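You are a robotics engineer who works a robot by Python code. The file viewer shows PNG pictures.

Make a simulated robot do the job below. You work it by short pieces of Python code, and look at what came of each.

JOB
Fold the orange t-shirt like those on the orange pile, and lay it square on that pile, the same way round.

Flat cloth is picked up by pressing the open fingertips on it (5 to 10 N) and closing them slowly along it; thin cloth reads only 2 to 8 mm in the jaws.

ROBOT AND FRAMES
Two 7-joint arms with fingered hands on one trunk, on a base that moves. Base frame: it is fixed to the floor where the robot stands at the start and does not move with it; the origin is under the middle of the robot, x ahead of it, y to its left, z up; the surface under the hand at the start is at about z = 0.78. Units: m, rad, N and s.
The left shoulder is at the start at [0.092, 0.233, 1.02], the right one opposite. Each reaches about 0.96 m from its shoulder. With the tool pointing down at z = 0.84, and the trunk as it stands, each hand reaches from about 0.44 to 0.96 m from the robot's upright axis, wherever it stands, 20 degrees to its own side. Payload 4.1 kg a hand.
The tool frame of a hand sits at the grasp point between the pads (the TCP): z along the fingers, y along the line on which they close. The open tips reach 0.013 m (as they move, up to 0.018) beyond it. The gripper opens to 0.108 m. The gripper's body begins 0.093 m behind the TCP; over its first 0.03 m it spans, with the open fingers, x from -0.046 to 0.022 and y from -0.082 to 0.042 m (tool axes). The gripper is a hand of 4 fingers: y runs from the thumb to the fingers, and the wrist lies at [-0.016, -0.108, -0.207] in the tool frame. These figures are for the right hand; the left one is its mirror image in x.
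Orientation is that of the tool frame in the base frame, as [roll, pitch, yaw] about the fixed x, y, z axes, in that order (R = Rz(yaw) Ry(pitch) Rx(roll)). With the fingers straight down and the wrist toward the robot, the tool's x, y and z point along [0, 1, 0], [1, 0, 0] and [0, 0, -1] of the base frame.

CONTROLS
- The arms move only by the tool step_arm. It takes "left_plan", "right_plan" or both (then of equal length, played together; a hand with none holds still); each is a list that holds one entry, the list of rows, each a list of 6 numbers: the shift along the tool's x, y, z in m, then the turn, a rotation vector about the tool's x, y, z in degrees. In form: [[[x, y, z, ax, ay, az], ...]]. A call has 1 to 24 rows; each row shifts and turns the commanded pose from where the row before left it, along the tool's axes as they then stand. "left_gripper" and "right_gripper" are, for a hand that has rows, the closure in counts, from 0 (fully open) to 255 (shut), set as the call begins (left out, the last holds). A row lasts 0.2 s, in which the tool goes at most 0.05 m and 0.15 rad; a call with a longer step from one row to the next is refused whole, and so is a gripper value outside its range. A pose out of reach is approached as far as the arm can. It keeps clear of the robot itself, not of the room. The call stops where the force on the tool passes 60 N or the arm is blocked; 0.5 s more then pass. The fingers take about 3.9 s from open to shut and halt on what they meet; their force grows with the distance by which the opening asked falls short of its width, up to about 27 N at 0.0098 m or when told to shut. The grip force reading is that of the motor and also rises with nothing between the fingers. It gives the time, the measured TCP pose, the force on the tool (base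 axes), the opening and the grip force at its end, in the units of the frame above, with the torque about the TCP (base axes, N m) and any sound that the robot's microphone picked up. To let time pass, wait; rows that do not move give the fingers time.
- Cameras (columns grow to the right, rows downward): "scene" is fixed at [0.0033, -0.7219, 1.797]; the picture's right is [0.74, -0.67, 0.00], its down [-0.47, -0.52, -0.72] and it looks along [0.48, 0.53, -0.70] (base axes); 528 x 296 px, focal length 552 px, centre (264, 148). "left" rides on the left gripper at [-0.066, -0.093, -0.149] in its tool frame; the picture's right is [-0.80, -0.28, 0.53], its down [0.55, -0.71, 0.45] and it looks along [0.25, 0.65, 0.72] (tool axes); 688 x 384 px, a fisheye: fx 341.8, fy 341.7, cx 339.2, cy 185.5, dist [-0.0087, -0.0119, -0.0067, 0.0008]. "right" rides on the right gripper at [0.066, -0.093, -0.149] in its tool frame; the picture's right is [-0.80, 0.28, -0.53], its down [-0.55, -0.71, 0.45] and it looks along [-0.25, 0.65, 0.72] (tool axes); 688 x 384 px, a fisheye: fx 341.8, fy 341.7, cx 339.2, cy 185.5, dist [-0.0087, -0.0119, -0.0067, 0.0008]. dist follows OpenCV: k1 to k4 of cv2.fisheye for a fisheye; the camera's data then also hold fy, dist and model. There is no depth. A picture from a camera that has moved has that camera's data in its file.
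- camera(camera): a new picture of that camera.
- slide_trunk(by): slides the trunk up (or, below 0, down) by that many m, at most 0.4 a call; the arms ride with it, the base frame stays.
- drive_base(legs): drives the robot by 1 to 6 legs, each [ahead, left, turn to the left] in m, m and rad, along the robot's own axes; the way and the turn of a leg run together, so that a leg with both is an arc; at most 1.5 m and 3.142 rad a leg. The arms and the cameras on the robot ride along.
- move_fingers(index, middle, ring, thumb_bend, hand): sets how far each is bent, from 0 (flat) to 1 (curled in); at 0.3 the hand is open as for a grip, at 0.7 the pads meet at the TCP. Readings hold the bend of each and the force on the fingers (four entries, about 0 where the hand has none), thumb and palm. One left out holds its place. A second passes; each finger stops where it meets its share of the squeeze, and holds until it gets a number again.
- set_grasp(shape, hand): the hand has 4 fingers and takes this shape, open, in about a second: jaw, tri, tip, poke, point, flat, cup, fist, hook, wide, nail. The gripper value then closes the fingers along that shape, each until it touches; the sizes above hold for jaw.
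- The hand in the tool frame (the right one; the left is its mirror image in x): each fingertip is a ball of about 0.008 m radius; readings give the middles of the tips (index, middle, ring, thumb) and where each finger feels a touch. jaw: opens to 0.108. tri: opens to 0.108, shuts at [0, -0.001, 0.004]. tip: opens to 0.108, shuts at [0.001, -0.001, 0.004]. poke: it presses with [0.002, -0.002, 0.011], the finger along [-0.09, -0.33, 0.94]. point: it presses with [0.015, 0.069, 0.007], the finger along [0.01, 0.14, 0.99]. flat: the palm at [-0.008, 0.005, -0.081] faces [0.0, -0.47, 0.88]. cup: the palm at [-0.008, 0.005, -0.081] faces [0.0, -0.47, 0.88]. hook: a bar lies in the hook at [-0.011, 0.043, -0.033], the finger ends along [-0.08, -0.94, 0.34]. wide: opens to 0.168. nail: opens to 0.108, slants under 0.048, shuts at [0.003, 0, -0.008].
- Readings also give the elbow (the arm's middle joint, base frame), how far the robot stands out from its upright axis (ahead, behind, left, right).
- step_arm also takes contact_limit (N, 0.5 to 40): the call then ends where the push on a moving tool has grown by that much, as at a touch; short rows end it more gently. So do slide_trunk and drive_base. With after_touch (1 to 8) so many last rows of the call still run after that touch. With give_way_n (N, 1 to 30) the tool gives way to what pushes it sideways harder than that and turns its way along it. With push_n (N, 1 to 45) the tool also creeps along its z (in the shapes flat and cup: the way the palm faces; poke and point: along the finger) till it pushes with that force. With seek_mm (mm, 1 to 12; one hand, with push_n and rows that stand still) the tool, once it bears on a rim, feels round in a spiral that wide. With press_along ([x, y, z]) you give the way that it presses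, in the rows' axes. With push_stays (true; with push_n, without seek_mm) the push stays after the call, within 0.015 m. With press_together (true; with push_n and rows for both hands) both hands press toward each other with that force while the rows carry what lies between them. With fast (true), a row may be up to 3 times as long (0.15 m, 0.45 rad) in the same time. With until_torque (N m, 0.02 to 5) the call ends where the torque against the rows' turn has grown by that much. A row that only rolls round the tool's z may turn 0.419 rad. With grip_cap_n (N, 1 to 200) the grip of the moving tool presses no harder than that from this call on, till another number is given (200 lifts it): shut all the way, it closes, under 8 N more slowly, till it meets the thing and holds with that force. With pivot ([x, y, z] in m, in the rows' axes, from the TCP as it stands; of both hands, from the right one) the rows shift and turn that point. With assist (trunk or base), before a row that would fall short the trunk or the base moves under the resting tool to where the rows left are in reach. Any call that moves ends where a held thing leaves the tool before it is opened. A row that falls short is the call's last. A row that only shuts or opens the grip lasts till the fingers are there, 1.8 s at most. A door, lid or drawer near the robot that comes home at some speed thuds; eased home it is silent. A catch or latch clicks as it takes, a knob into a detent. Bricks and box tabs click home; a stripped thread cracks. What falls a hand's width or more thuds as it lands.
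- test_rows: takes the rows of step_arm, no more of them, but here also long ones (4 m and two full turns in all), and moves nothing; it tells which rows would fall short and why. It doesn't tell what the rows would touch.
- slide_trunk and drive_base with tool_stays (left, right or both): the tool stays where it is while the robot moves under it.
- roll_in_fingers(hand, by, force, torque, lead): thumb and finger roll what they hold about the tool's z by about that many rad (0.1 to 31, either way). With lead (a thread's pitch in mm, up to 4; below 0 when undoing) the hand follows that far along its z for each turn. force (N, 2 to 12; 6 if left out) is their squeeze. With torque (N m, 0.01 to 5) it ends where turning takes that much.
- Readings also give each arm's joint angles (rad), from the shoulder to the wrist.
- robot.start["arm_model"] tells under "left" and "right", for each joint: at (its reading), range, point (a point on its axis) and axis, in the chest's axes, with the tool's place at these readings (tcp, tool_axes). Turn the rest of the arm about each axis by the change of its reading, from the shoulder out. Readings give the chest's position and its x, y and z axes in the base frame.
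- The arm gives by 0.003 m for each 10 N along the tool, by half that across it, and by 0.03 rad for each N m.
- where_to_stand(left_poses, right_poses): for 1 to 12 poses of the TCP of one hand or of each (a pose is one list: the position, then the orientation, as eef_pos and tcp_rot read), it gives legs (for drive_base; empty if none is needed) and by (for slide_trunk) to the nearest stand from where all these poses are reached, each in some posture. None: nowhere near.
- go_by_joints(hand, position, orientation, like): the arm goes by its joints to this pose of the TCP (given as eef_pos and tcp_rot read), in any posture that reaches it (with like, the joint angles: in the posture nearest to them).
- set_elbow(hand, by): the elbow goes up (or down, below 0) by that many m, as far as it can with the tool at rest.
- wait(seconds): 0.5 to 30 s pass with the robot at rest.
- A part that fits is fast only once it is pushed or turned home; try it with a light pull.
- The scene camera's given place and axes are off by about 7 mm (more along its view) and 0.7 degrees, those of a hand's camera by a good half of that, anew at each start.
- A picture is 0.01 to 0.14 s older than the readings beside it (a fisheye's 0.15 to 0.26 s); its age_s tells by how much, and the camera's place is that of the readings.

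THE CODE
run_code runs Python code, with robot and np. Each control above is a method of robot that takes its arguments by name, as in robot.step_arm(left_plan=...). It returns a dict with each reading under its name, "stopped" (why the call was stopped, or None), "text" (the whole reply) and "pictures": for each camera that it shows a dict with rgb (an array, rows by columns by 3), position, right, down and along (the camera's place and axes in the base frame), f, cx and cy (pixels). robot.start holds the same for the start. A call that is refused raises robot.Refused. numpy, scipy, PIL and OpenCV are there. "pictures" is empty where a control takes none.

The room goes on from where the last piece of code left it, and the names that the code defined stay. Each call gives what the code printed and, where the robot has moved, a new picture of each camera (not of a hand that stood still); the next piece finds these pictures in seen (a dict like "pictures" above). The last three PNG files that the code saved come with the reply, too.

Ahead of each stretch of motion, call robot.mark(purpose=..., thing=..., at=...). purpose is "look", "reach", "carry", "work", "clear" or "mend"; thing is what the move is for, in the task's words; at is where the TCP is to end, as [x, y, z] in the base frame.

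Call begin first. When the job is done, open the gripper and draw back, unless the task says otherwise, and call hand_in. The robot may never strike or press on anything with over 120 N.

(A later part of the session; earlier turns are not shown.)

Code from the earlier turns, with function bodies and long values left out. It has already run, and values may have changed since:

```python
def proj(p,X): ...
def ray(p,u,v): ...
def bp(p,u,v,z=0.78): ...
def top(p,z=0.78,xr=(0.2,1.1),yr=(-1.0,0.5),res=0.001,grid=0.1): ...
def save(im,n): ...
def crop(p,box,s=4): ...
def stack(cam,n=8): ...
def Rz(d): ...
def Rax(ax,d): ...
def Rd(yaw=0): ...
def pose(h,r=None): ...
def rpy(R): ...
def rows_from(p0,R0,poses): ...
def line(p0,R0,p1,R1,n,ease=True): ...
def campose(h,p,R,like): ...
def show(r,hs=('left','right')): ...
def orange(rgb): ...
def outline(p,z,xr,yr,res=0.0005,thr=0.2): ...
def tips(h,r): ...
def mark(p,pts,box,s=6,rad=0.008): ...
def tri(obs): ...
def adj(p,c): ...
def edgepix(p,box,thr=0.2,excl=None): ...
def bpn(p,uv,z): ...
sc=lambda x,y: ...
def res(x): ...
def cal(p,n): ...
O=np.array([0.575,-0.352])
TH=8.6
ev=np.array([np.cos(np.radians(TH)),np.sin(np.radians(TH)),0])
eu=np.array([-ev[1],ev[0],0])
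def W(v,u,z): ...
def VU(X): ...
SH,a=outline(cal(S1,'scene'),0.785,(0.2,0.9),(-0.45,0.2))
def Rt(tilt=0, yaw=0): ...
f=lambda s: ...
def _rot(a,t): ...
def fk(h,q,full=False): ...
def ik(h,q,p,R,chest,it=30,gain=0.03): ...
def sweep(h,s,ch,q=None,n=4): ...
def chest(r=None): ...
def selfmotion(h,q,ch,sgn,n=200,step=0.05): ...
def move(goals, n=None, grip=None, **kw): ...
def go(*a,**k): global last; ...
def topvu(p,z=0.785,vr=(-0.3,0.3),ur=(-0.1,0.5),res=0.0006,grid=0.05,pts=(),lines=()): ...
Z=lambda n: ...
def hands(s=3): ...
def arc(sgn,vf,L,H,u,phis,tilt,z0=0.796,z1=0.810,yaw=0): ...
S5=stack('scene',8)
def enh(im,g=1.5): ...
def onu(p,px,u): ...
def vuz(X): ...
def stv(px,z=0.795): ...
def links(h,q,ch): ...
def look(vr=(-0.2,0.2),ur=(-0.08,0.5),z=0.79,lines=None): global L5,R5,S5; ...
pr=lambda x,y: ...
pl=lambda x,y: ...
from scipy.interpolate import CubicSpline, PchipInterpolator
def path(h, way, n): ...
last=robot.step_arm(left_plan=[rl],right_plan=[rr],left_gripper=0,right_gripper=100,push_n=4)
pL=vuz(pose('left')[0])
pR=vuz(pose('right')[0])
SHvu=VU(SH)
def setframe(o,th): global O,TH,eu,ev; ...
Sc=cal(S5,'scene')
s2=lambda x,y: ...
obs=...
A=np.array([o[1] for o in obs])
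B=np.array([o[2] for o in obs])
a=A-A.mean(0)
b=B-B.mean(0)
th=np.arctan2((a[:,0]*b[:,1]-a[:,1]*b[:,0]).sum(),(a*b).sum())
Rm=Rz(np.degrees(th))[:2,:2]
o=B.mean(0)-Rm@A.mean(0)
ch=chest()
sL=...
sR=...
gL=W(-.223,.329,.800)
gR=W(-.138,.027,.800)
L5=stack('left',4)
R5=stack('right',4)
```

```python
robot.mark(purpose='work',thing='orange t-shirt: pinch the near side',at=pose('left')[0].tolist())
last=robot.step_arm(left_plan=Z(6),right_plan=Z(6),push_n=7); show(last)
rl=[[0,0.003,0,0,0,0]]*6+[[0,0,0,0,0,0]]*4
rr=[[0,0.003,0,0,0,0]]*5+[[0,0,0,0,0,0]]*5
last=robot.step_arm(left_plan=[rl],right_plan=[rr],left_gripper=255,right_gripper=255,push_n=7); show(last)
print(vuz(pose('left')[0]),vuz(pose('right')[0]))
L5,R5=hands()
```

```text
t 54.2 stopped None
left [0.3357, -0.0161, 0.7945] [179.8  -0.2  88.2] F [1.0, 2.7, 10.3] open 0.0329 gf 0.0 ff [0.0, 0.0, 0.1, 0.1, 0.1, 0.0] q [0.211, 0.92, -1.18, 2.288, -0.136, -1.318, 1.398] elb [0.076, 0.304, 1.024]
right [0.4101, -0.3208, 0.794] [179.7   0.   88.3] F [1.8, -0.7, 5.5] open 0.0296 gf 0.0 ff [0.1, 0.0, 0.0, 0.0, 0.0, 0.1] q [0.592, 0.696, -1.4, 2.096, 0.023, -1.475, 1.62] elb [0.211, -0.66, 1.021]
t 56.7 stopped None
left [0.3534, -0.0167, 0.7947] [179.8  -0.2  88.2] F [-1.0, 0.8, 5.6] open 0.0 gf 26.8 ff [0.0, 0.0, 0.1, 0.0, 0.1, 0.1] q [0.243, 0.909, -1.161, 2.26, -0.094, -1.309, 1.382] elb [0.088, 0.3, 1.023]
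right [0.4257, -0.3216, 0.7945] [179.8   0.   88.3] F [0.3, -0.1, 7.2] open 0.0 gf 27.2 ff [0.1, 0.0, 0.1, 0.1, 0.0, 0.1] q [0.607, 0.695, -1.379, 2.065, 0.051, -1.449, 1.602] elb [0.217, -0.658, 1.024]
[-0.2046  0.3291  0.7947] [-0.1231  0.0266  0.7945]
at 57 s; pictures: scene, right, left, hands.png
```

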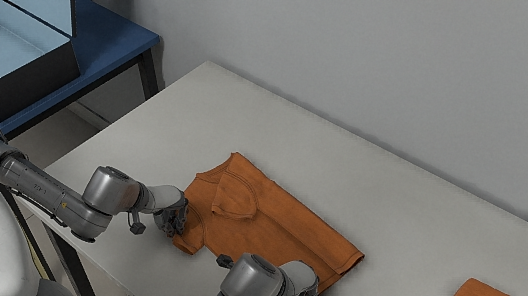

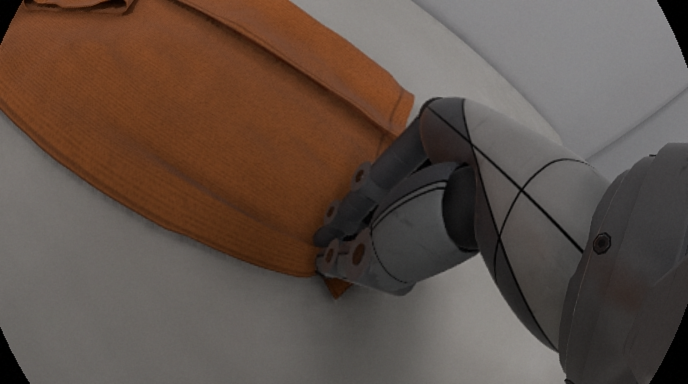

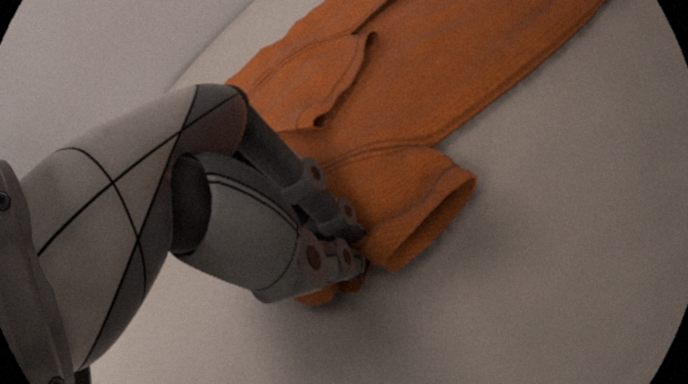

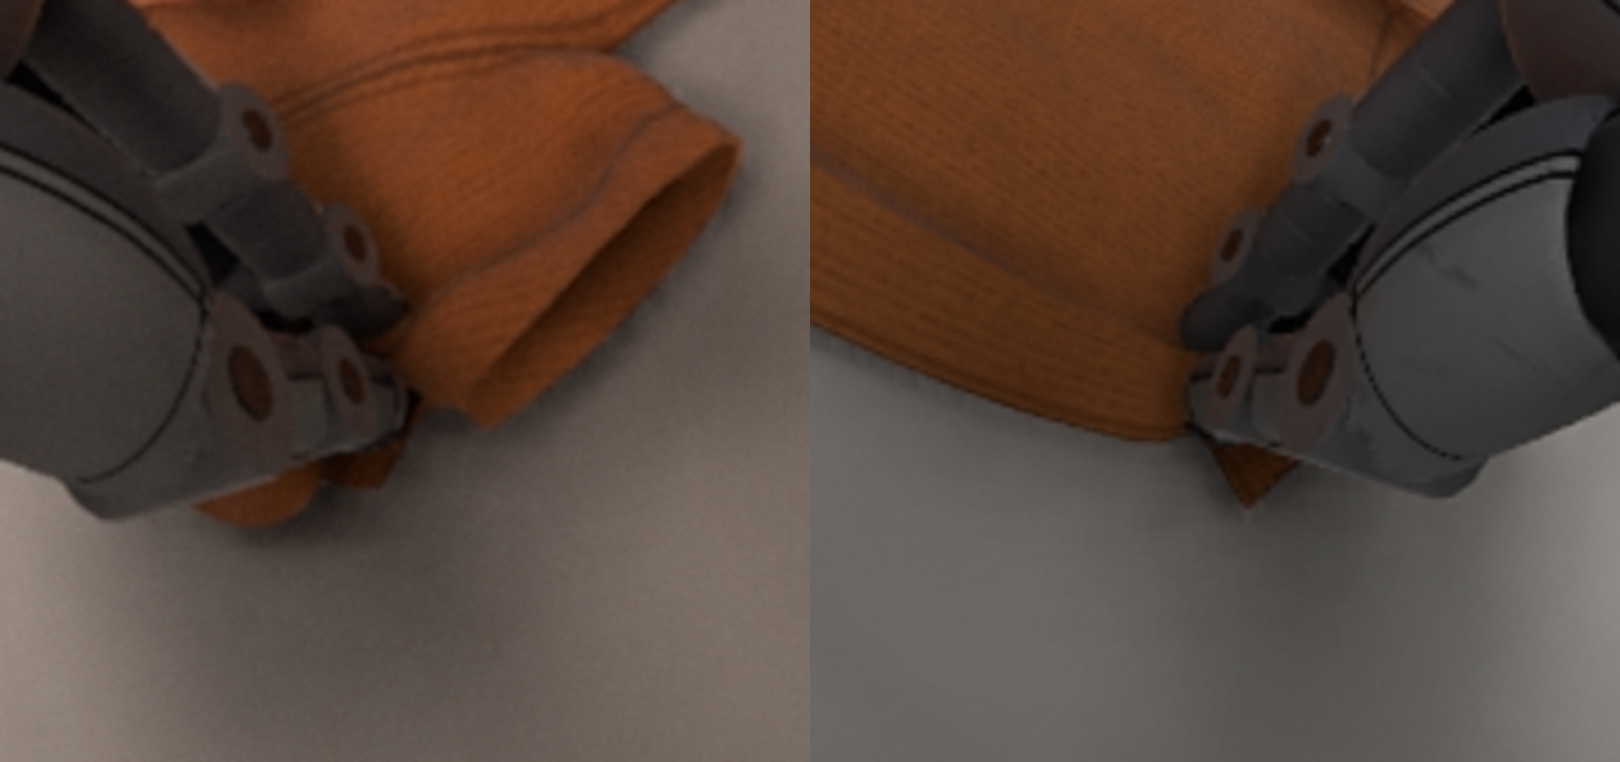

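```python
robot.mark(purpose='work',thing='orange t-shirt: fold the near side in',at=W(-0.01,.329,.84).tolist())
def dense(way,u,n):
    a=np.array(way,float); s=np.linspace(0,1,len(a)); f=PchipInterpolator(s,a); o=[]
    for i in range(1,n+1):
        t=i/n; t=min(1,0.7*t+0.3*(3*t*t-2*t**3)); v,z,tl=f(t); o.append((W(v,u,z),Rt(tl)))
    return o
PL=dense([(-.2046,.7935,0),(-.197,.832,-8),(-.170,.868,-20),(-.130,.890,-32),(-.088,.892,-42),(-.050,.876,-50)],.329,12)
PR=dense([(-.1231,.7935,0),(-.122,.810,-8),(-.115,.824,-20),(-.103,.833,-32),(-.089,.836,-42),(-.076,.833,-50)],.0266,12)
go({'left':PL,'right':PR})
LN=[[(0.068,0.45),(0.08,0.0)],[(-0.103,0.45),(-0.09,0.0)]]
look(vr=(-0.22,0.15),lines=LN)
```

```text
t 59.7 stopped None
left [0.5071, -0.0212, 0.8736] [-130.1    0.3   88.4] F [1.7, 1.3, -2.8] open 0.0 gf 26.9 ff [0.0, 0.0, 0.0, 0.0, 0.0, 0.0] q [0.93, 0.681, -0.972, 1.508, 1.307, -1.714, 0.873] elb [0.311, 0.191, 1.116]
right [0.4726, -0.3226, 0.8306] [-130.    -0.2   88.1] F [-3.3, 2.5, -2.6] open 0.0 gf 27.2 ff [0.0, 0.0, 0.0, 0.0, 0.0, 0.0] q [0.929, 0.562, -1.096, 1.546, 1.276, -1.62, 1.108] elb [0.319, -0.588, 1.093]
at 60 s; pictures: scene, right, left, s.png, a.png, b.png
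```

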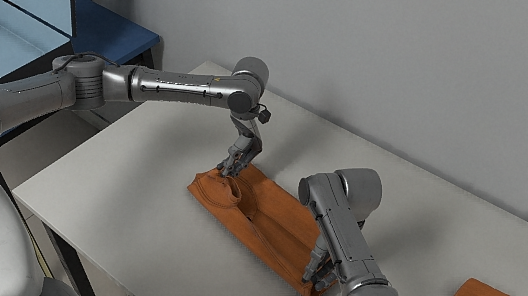

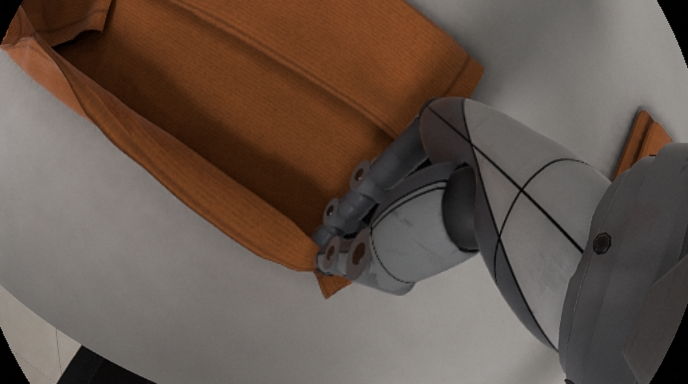

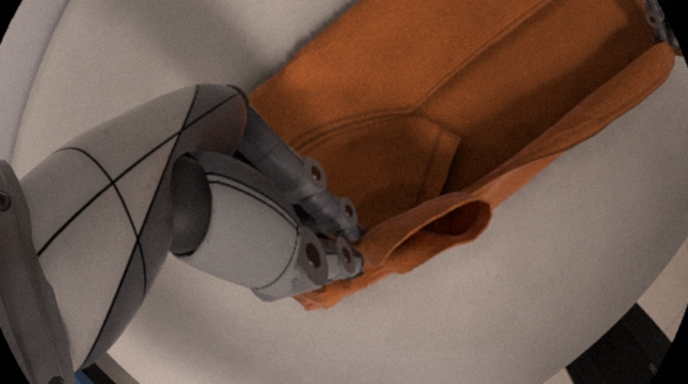

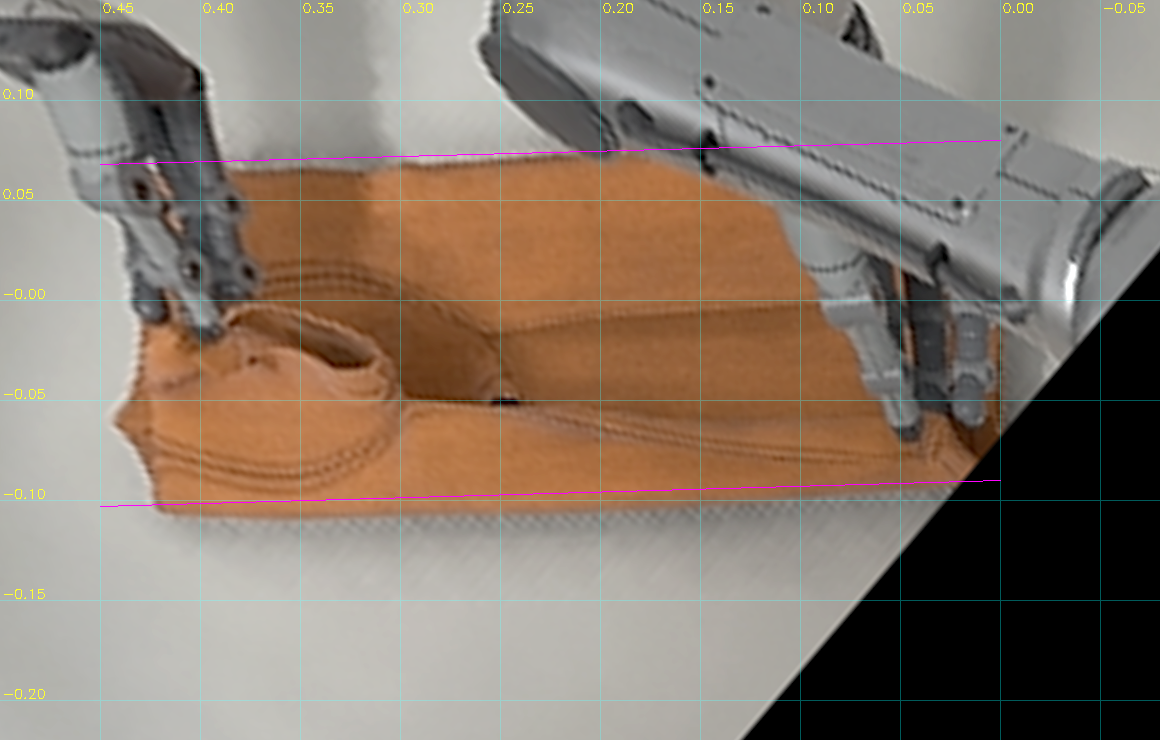

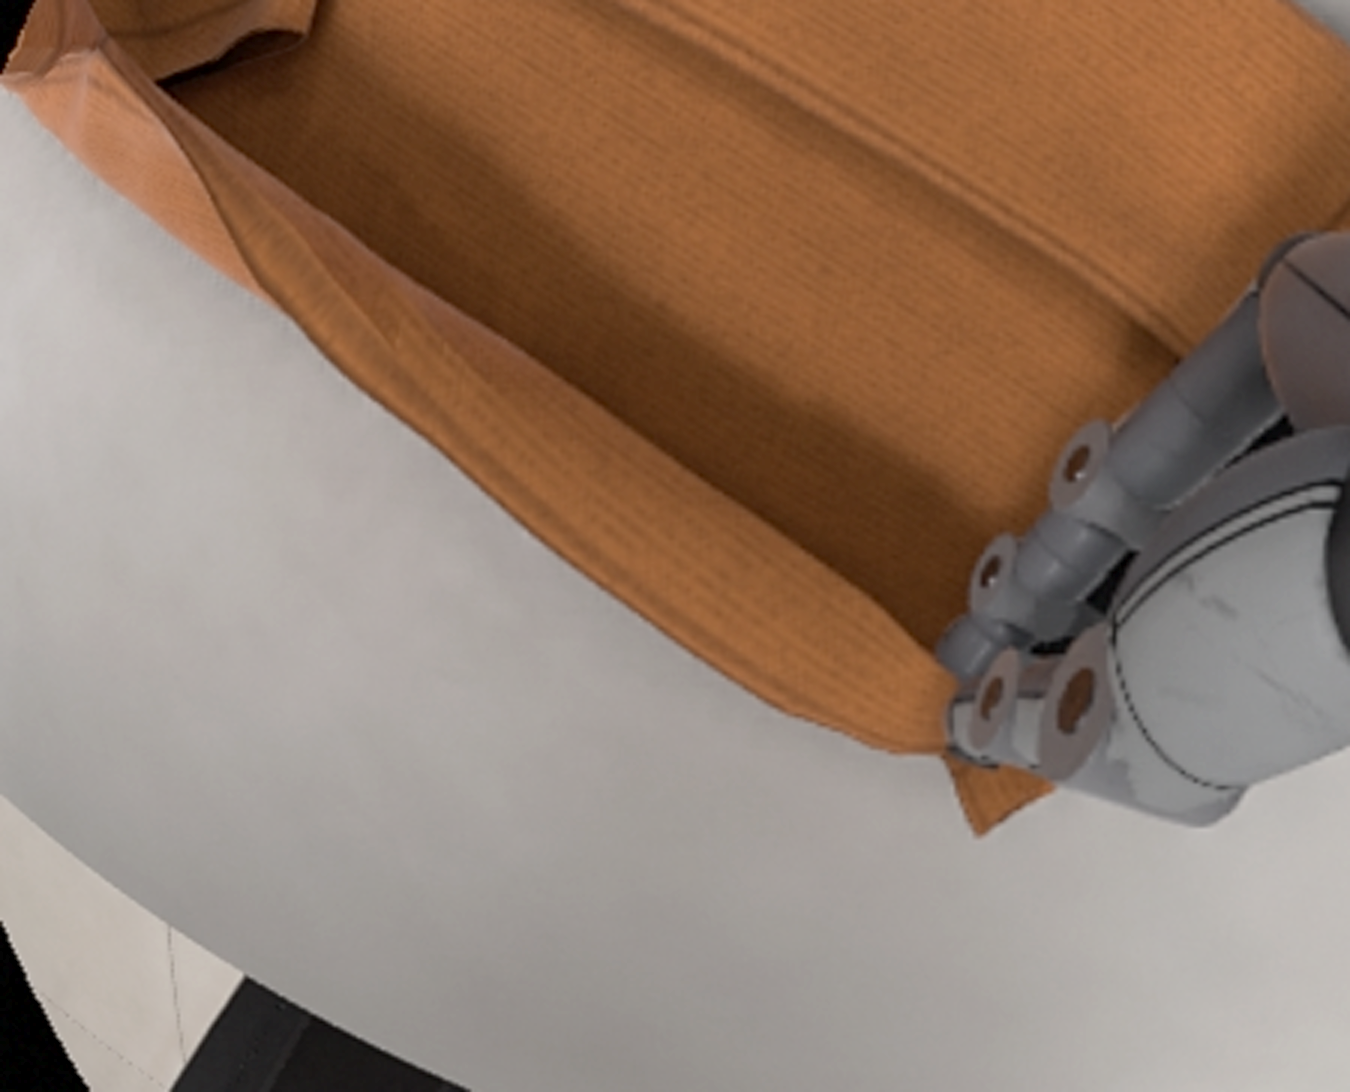

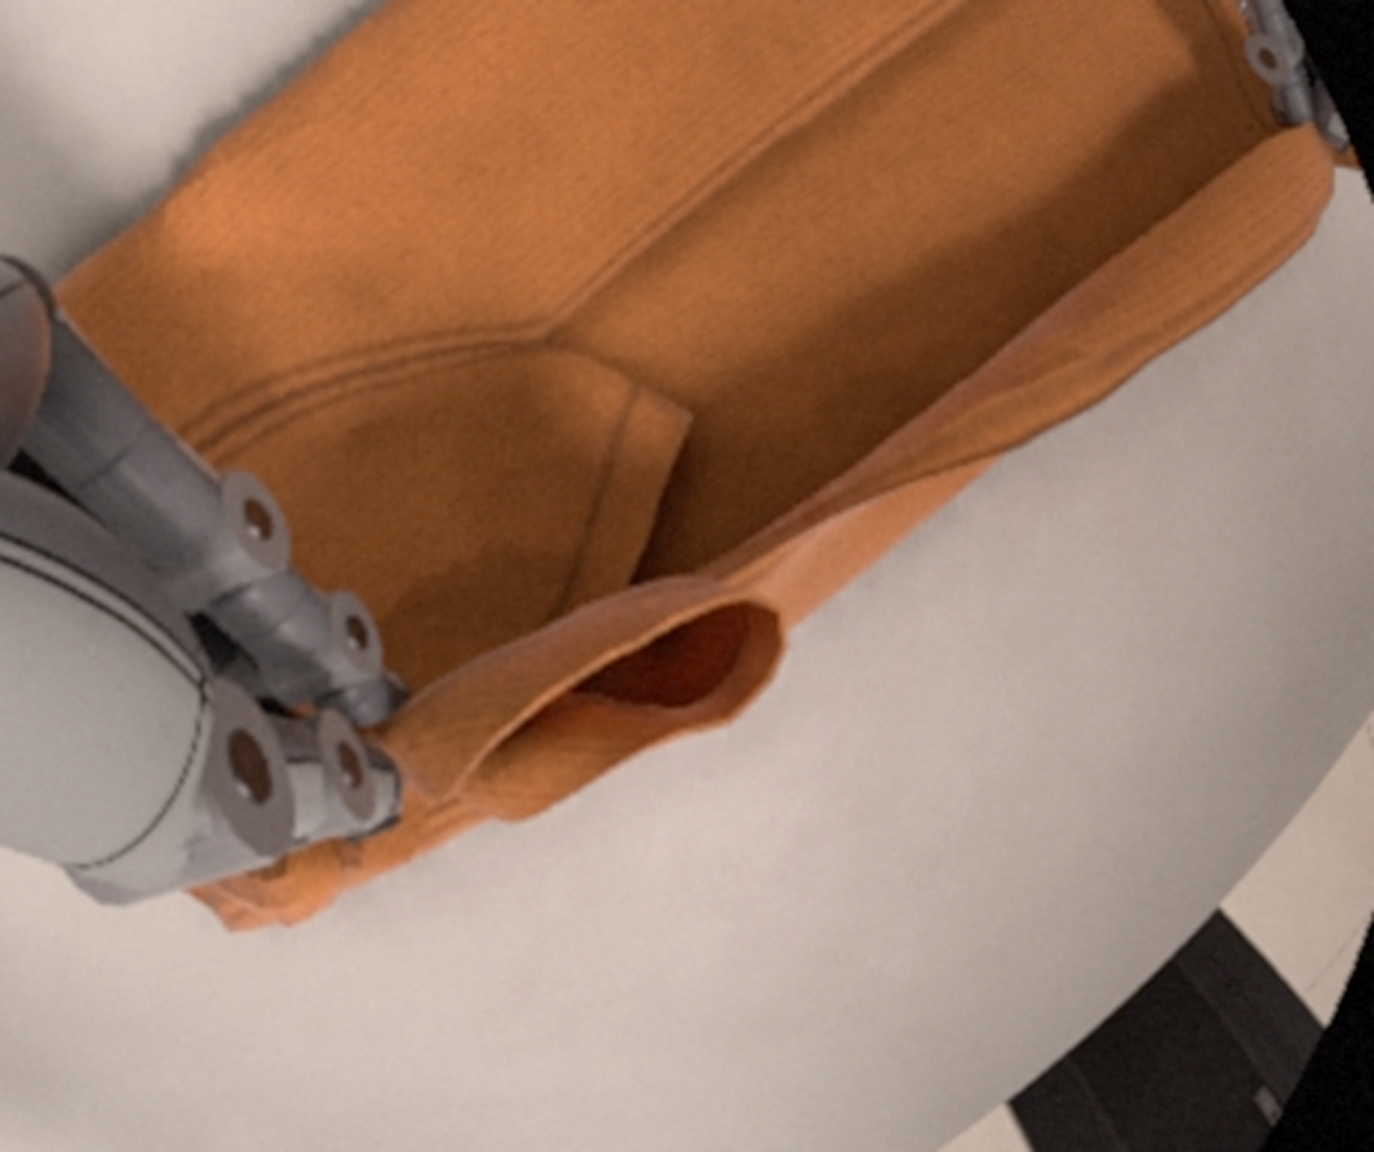

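```python
g={'left':path('left',[(W(-.025,.329,.861),Rt(-54)),(W(-.004,.329,.842),Rt(-57))],4),'right':path('right',[(W(-.066,.0266,.830),Rt(-54)),(W(-.057,.0266,.826),Rt(-58))],4)}
print(robot.test_rows(**move(g))['text'])
go(g)
look(vr=(-0.22,0.15),lines=LN)
```

```text
every row is in reach
left fingertips at the last pose, as now bent (base frame): [[0.552, -0.033, 0.835], [0.553, -0.013, 0.836], [0.555, 0.005, 0.842], [0.547, -0.024, 0.846]]
right fingertips at the last pose, as now bent (base frame): [[0.491, -0.316, 0.818], [0.49, -0.331, 0.819], [0.492, -0.351, 0.824], [0.486, -0.323, 0.829]]
t 61.3 stopped None
left [0.5553, -0.0237, 0.8406] [-122.7   -0.1   88.2] F [1.9, 1.1, -2.5] open 0.0 gf 26.4 ff [0.0, 0.0, 0.0, 0.0, 0.1, 0.0] q [1.054, 0.464, -1.03, 0.958, 1.342, -1.712, 0.595] elb [0.35, 0.103, 1.122]
right [0.4922, -0.3241, 0.8249] [-121.9    0.3   88. ] F [-5.4, 3.2, -2.0] open 0.0 gf 26.9 ff [0.0, 0.0, 0.0, 0.0, 0.0, 0.1] q [0.99, 0.466, -1.093, 1.274, 1.386, -1.677, 0.958] elb [0.336, -0.548, 1.099]
at 62 s; pictures: scene, right, left, s.png, a.png, b.png
```

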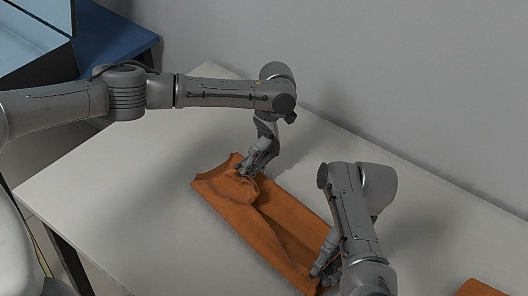

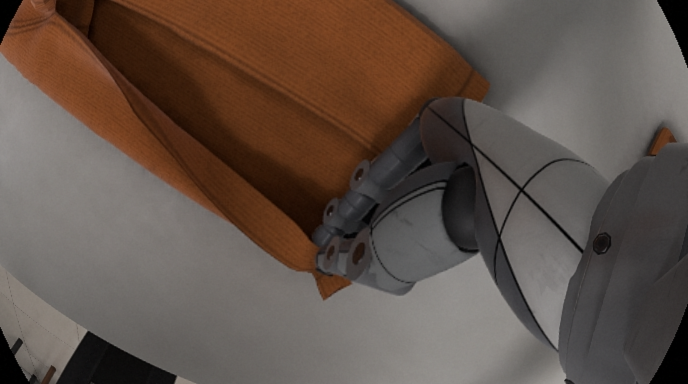

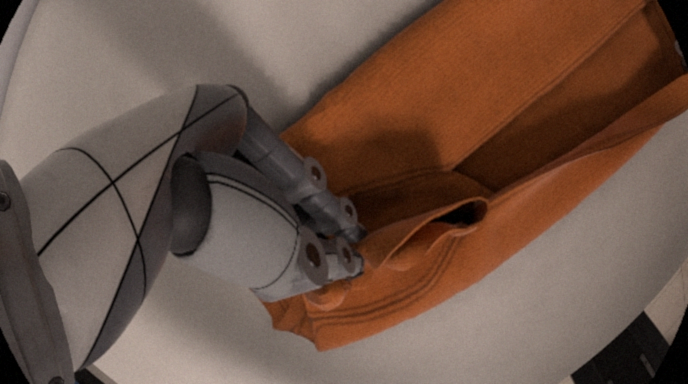

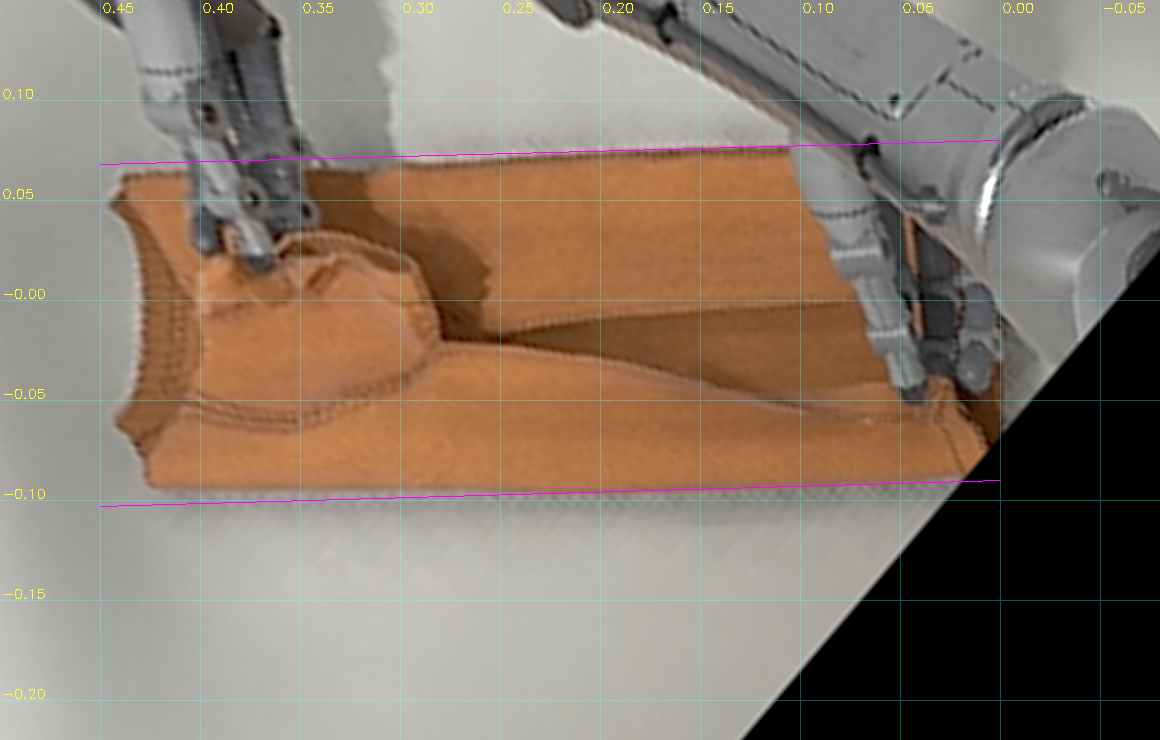

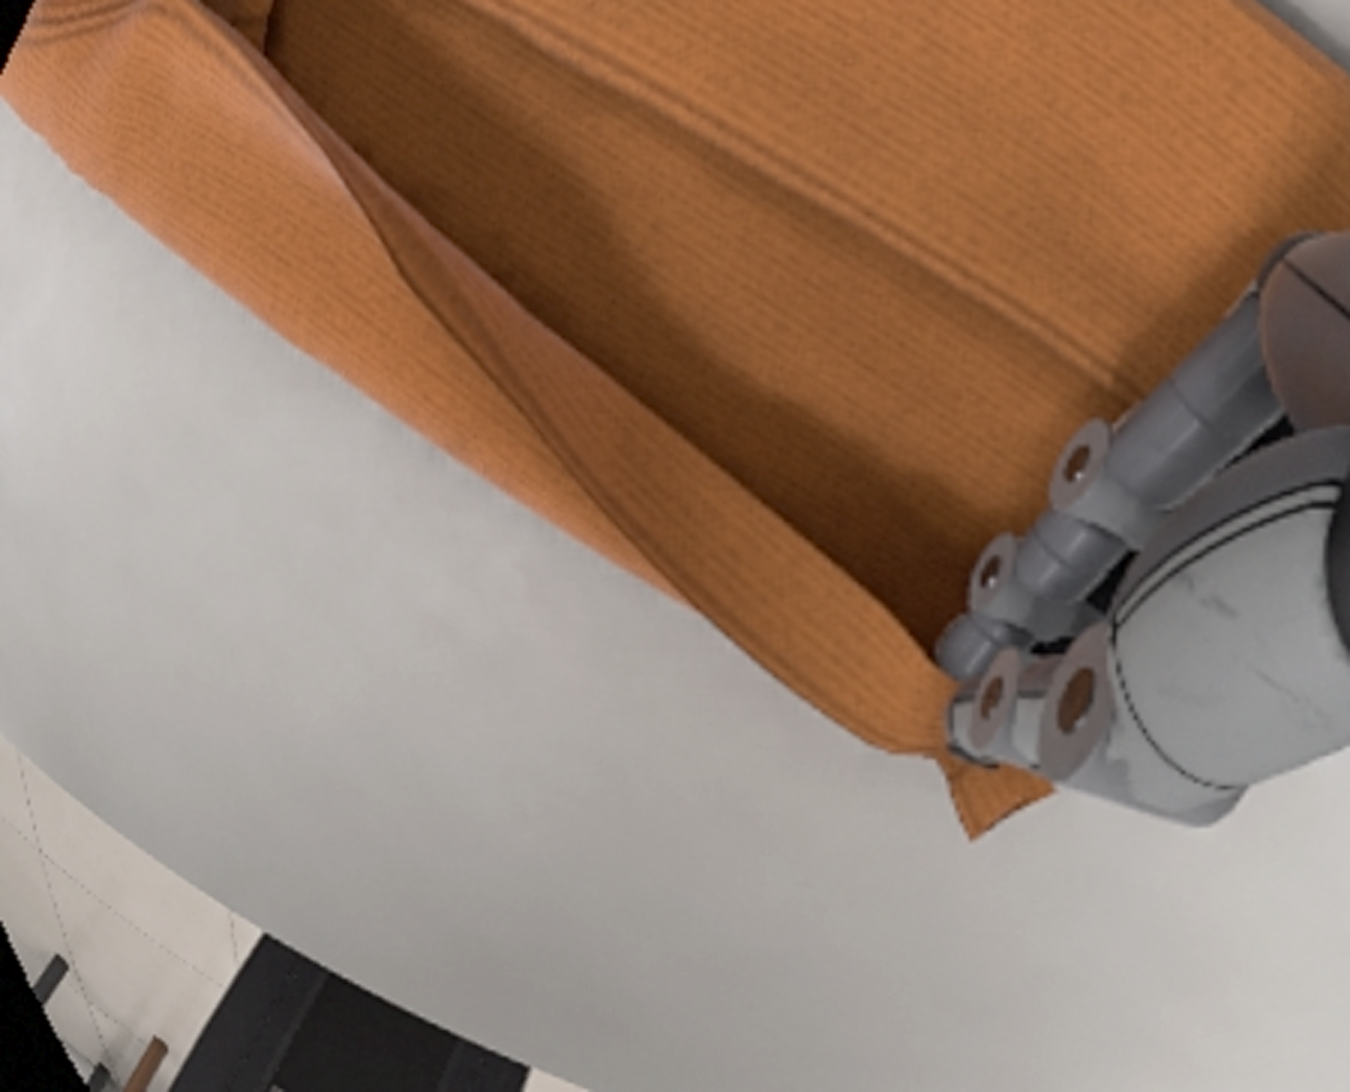

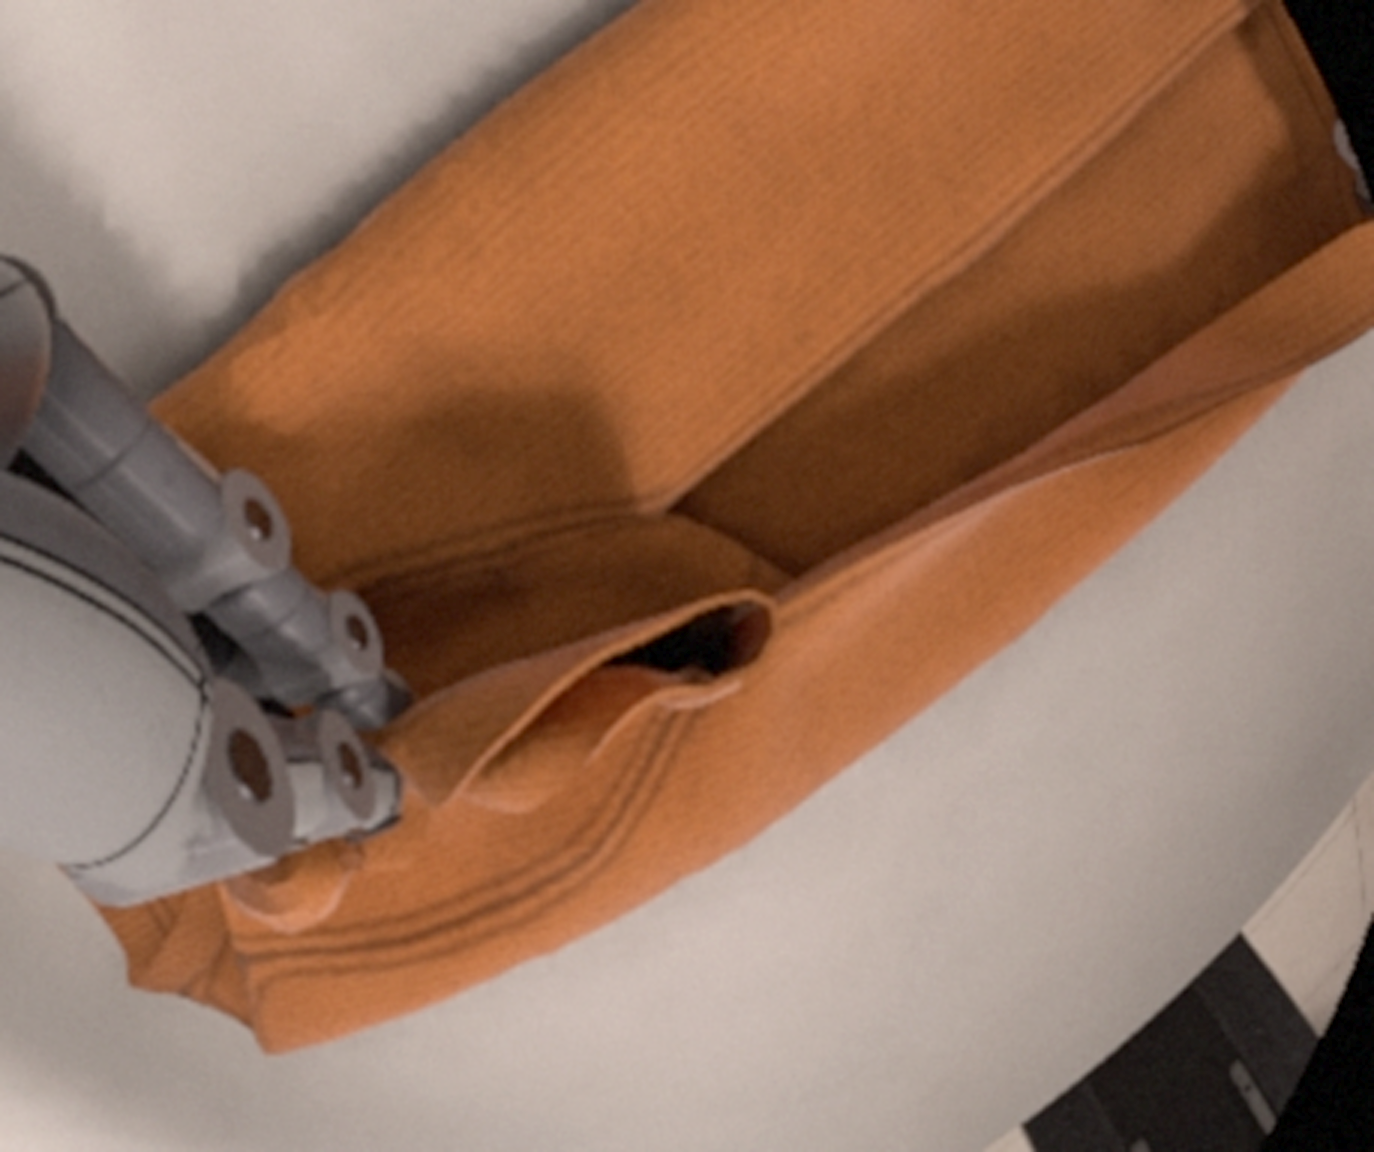

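```python
PL=[(W(v,.329,z),Rt(-58)) for v,z in ((-.011,.838),(-.017,.835),(-.019,.834),(-.018,.834),(-.016,.835))]
PR=[(W(v,.0266,z),Rt(-59)) for v,z in ((-.054,.823),(-.052,.822),(-.050,.822),(-.048,.823),(-.046,.824))]
go({'left':PL[:2],'right':PR[:2]})
robot.mark(purpose='clear',thing='orange t-shirt: let go of the near side',at=W(-.016,.329,.835).tolist())
go({'left':PL[2:]+PL[-1:],'right':PR[2:]+PR[-1:]},grip={'left':212,'right':212})
look(vr=(-0.22,0.15),lines=LN)
```

```text
t 63.5 stopped None
left [0.5398, -0.0219, 0.8362] [-122.2   -0.1   88.2] F [3.1, 1.7, -1.6] open 0.0 gf 26.7 ff [0.1, 0.0, 0.0, 0.0, 0.1, 0.1] q [1.018, 0.497, -1.023, 1.049, 1.342, -1.723, 0.641] elb [0.342, 0.118, 1.114]
right [0.4968, -0.3235, 0.8221] [-120.9    0.    88.5] F [-5.9, 3.1, -2.5] open 0.0 gf 27.1 ff [0.0, 0.1, 0.0, 0.1, 0.0, 0.0] q [1.0, 0.442, -1.094, 1.211, 1.396, -1.679, 0.915] elb [0.34, -0.538, 1.1]
t 64.7 stopped None
left [0.5425, -0.0223, 0.8346] [-122.1    0.    88.2] F [2.9, 1.1, -1.3] open 0.0194 gf 0.0 ff [0.1, 0.1, 0.1, 0.0, 0.0, 0.1] q [1.023, 0.485, -1.025, 1.023, 1.34, -1.719, 0.627] elb [0.343, 0.114, 1.115]
right [0.5033, -0.3239, 0.8238] [-120.8    0.    88.1] F [-5.5, 2.3, -2.8] open 0.0209 gf 0.1 ff [0.0, 0.0, 0.0, 0.1, 0.0, 0.0] q [1.012, 0.431, -1.091, 1.176, 1.4, -1.681, 0.901] elb [0.342, -0.533, 1.102]
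at 65 s; pictures: scene, right, left, s.png, a.png, b.png
```

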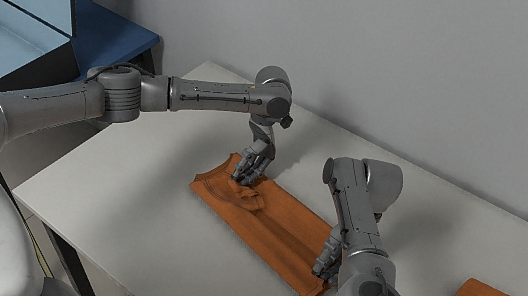

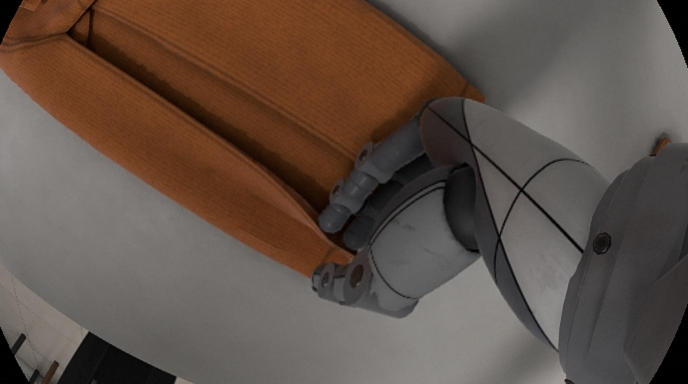

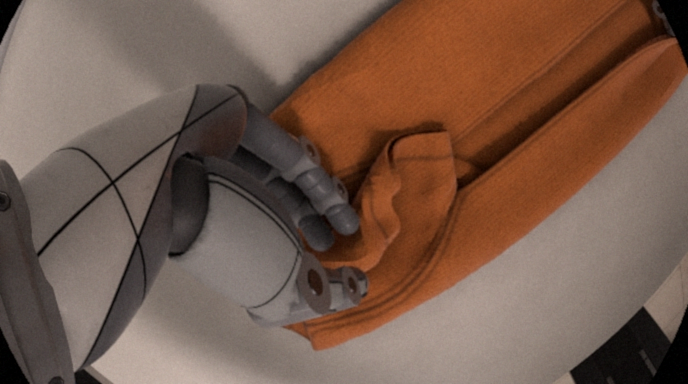

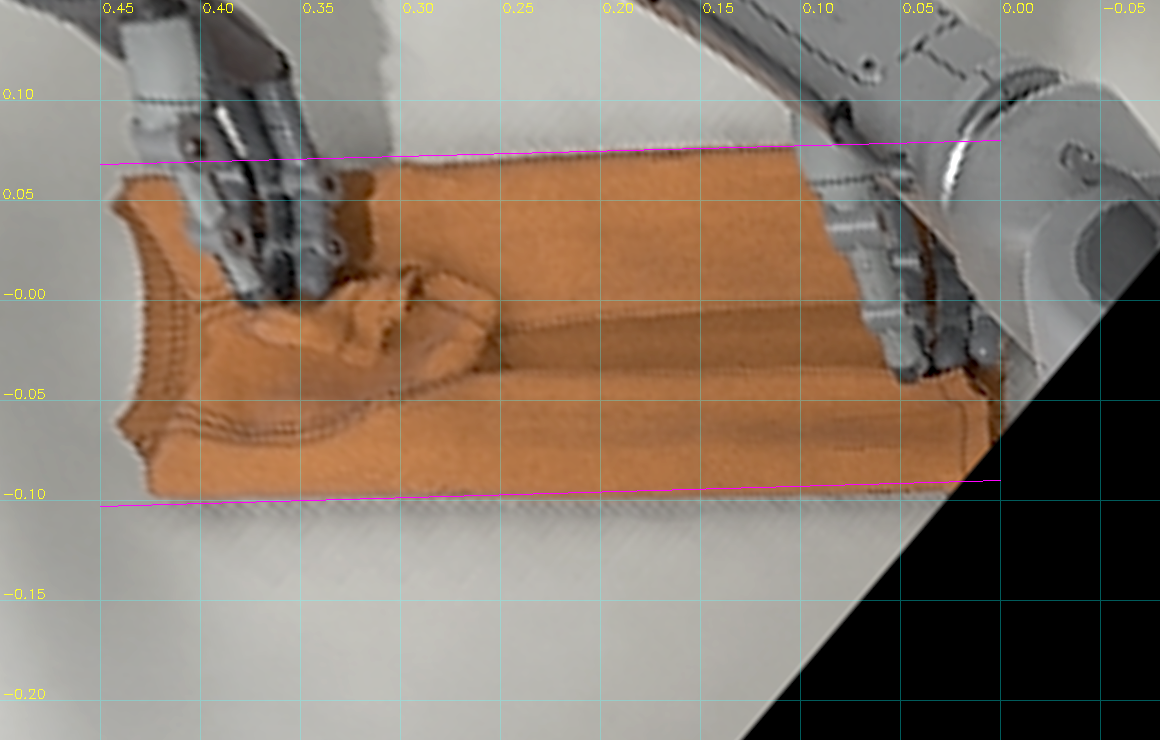

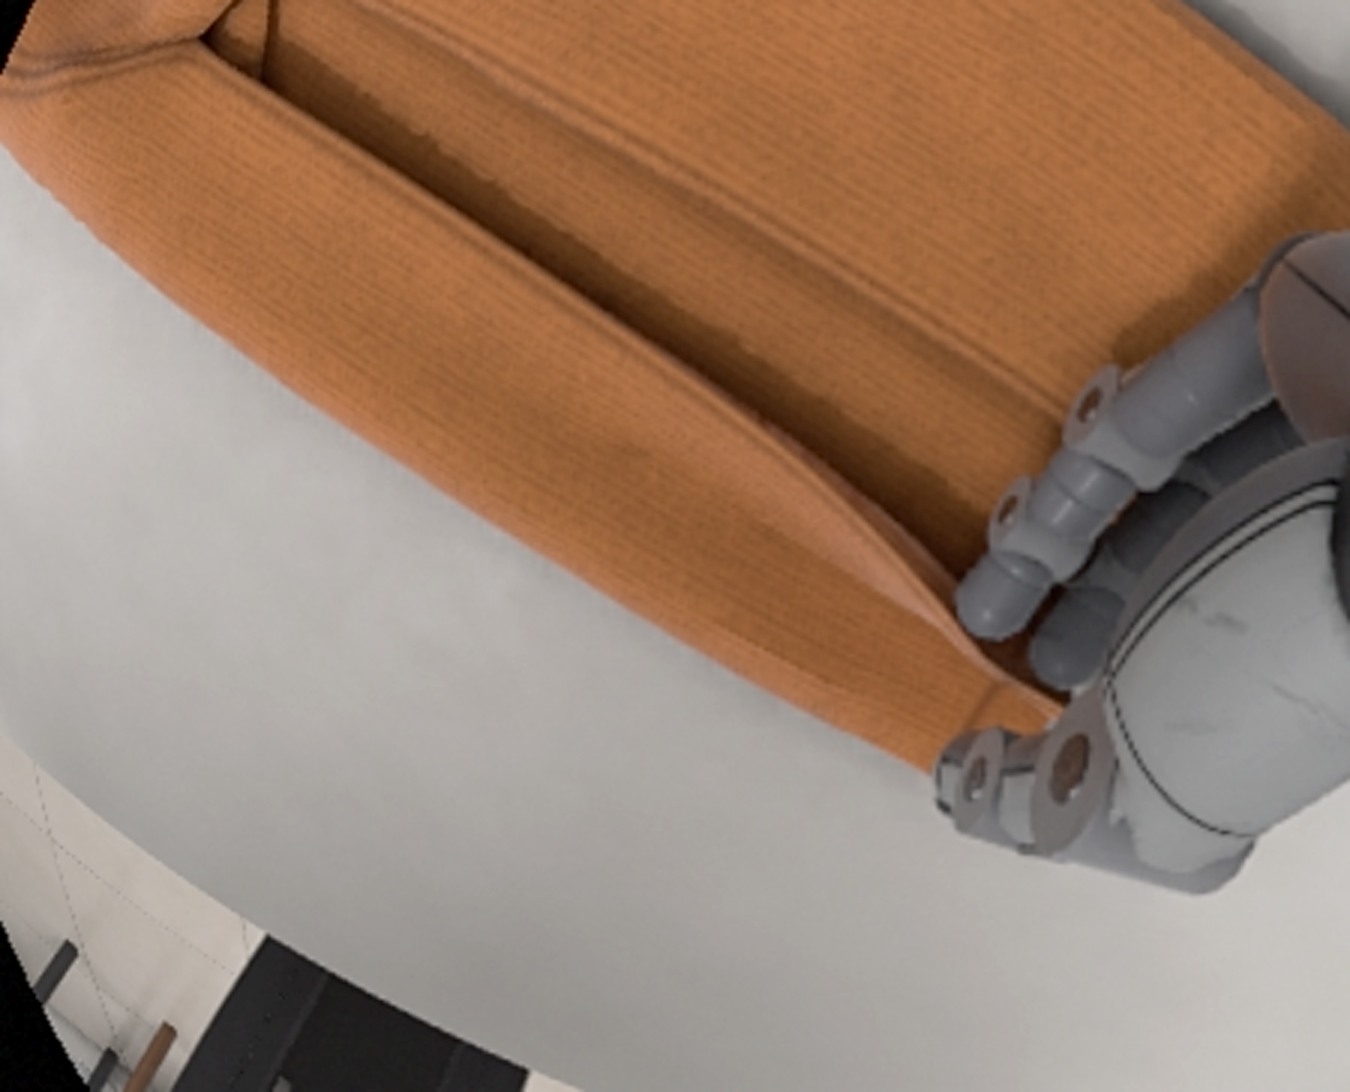

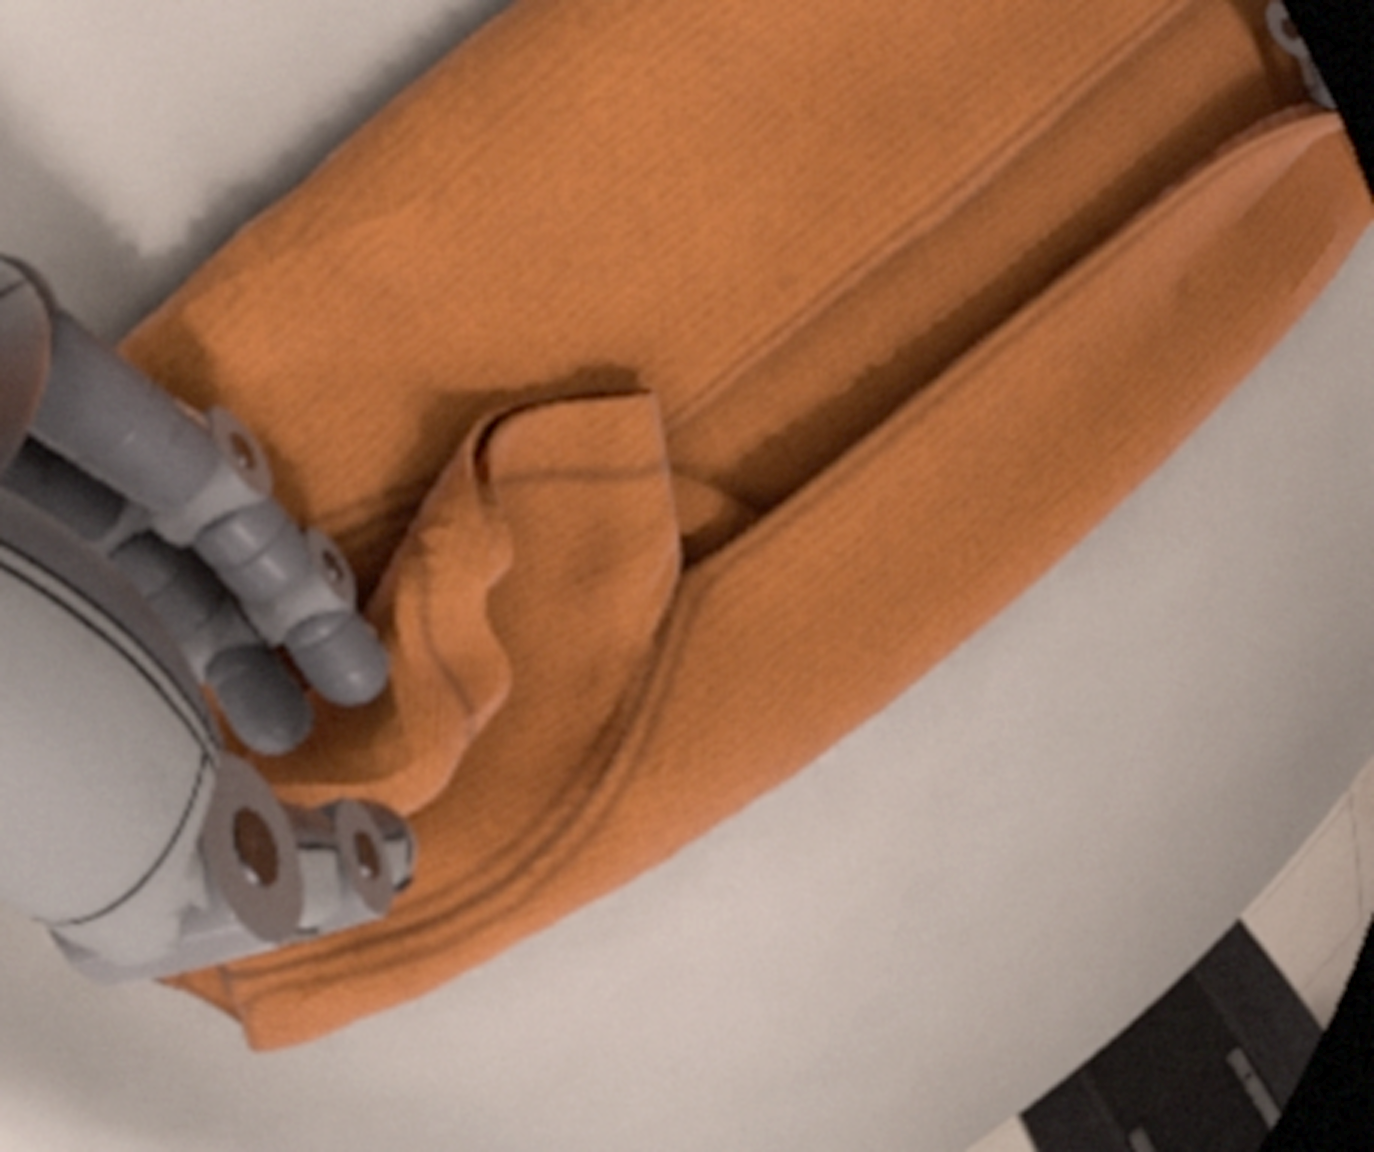

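```python
Sc=cal(S5,'scene')
stv2=lambda x,y,z=0.79:proj(Sc,W(0.15-y*0.0005,0.5-x*0.0005,z))
for nm,o in (('armpit',[(Sc,stv2(478,370)),(R5,pr(205,42)),(L5,pl(685,575))]),
             ('cuff low corner',[(Sc,stv2(497,300)),(L5,pl(655,395))]),
             ('curl tip',[(Sc,stv2(375,362)),(L5,pl(508,680))]),
             ('shoulder corner',[(Sc,stv2(152,492)),(L5,pl(255,1048))]),
             ('seam top',[(Sc,stv2(180,410)),(L5,pl(225,975))]),
             ('far armpit',[(Sc,stv2(500,328)),(L5,pl(672,430)),(R5,pr(300,-10))])):
    X,e=tri(o); print(nm,vuz(X),e)
print(np.round([vuz(t) for t in tips('left',last)],3),np.round([vuz(t) for t in tips('right',last)],3))
```

```text
armpit [-0.0408  0.2546  0.7962] [array([-0.3,  1.2]), array([-3.7, -2.6]), array([ 1.2, -3. ])]
cuff low corner [-0.0046  0.2433  0.8006] [array([0.7, 0.2]), array([-0.7,  2.7])]
curl tip [-0.0373  0.301   0.8035] [array([0.7, 0.4]), array([-1.3,  2.6])]
shoulder corner [-0.0988  0.4192  0.797 ] [array([-0.1, -0.2]), array([ 0.6, -0.6])]
seam top [-0.0633  0.3973  0.8085] [array([-0.3, -0.5]), array([ 1.4, -1.6])]
far armpit [-0.0179  0.2414  0.7904] [array([1.1, 3. ]), array([2.8, 2.8]), array([-5.6, -8.7])]
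[[-0.01   0.321  0.818]
 [-0.01   0.339  0.818]
 [-0.006  0.357  0.819]
 [-0.028  0.331  0.849]] [[-0.04   0.036  0.807]
 [-0.04   0.017  0.806]
 [-0.037 -0.001  0.809]
 [-0.058  0.026  0.838]]
at 65 s; pictures: none, as the robot has not moved
```

```python
robot.mark(purpose='work',thing='orange t-shirt: brush the near cuff and hem corner flat',at=W(.07,.32,.82).tolist())
def piv(vf,zf,u,tilt,half):
    R=Rt(tilt); return (W(vf,u,zf)-R@np.array([0,half,0.004]),R)
ts=np.linspace(0,1,10)[1:]; sm=0.7*ts+0.3*(3*ts**2-2*ts**3)
PL=[piv(-.010+.010*s,.819+.001*s,.329-.010*s,-58+66*s,min(.028,.018+.03*s)) for s in sm]
PR=[piv(-.040+.010*s,.807+.008*min(1,s*1.5),.0266-.004*s,-59+67*s,.0195) for s in sm]
for d in (.008,.022,.038,.054,.070,.085,.095):
    PL.append(piv(0+d,.820-.02*d,.319,8,.028)); PR.append(piv(-.03+d*.68,.815-.02*d,.0226,8,.0195))
g={'left':PL,'right':PR}
print(robot.test_rows(**move(g))['text'])
go(g,grip={'left':160,'right':200})
look(vr=(-0.22,0.15),lines=LN)
```

```text
every row is in reach
left fingertips at the last pose, as now bent (base frame): [[0.641, -0.044, 0.817], [0.641, -0.026, 0.817], [0.642, -0.008, 0.821], [0.606, -0.034, 0.813]]
right fingertips at the last pose, as now bent (base frame): [[0.58, -0.322, 0.813], [0.58, -0.341, 0.813], [0.579, -0.358, 0.817], [0.545, -0.33, 0.809]]
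t 68.6 stopped None
left [0.6229, -0.0359, 0.8185] [172.3   0.1  88.2] F [0.9, -0.7, -1.1] open 0.0388 gf 0.0 ff [0.0, 0.0, 0.1, 0.0, 0.1, 0.1] q [0.654, 0.691, -1.054, 1.639, 0.182, -1.019, 1.215] elb [0.238, 0.216, 1.041]
right [0.5626, -0.3299, 0.8148] [171.9   0.   88.5] F [0.3, -0.7, -0.9] open 0.0244 gf 0.0 ff [0.0, 0.0, 0.1, 0.0, 0.0, 0.0] q [0.74, 0.66, -1.302, 1.784, 0.077, -1.234, 1.538] elb [0.261, -0.637, 1.049]
at 69 s; pictures: scene, right, left, s.png, a.png, b.png
```

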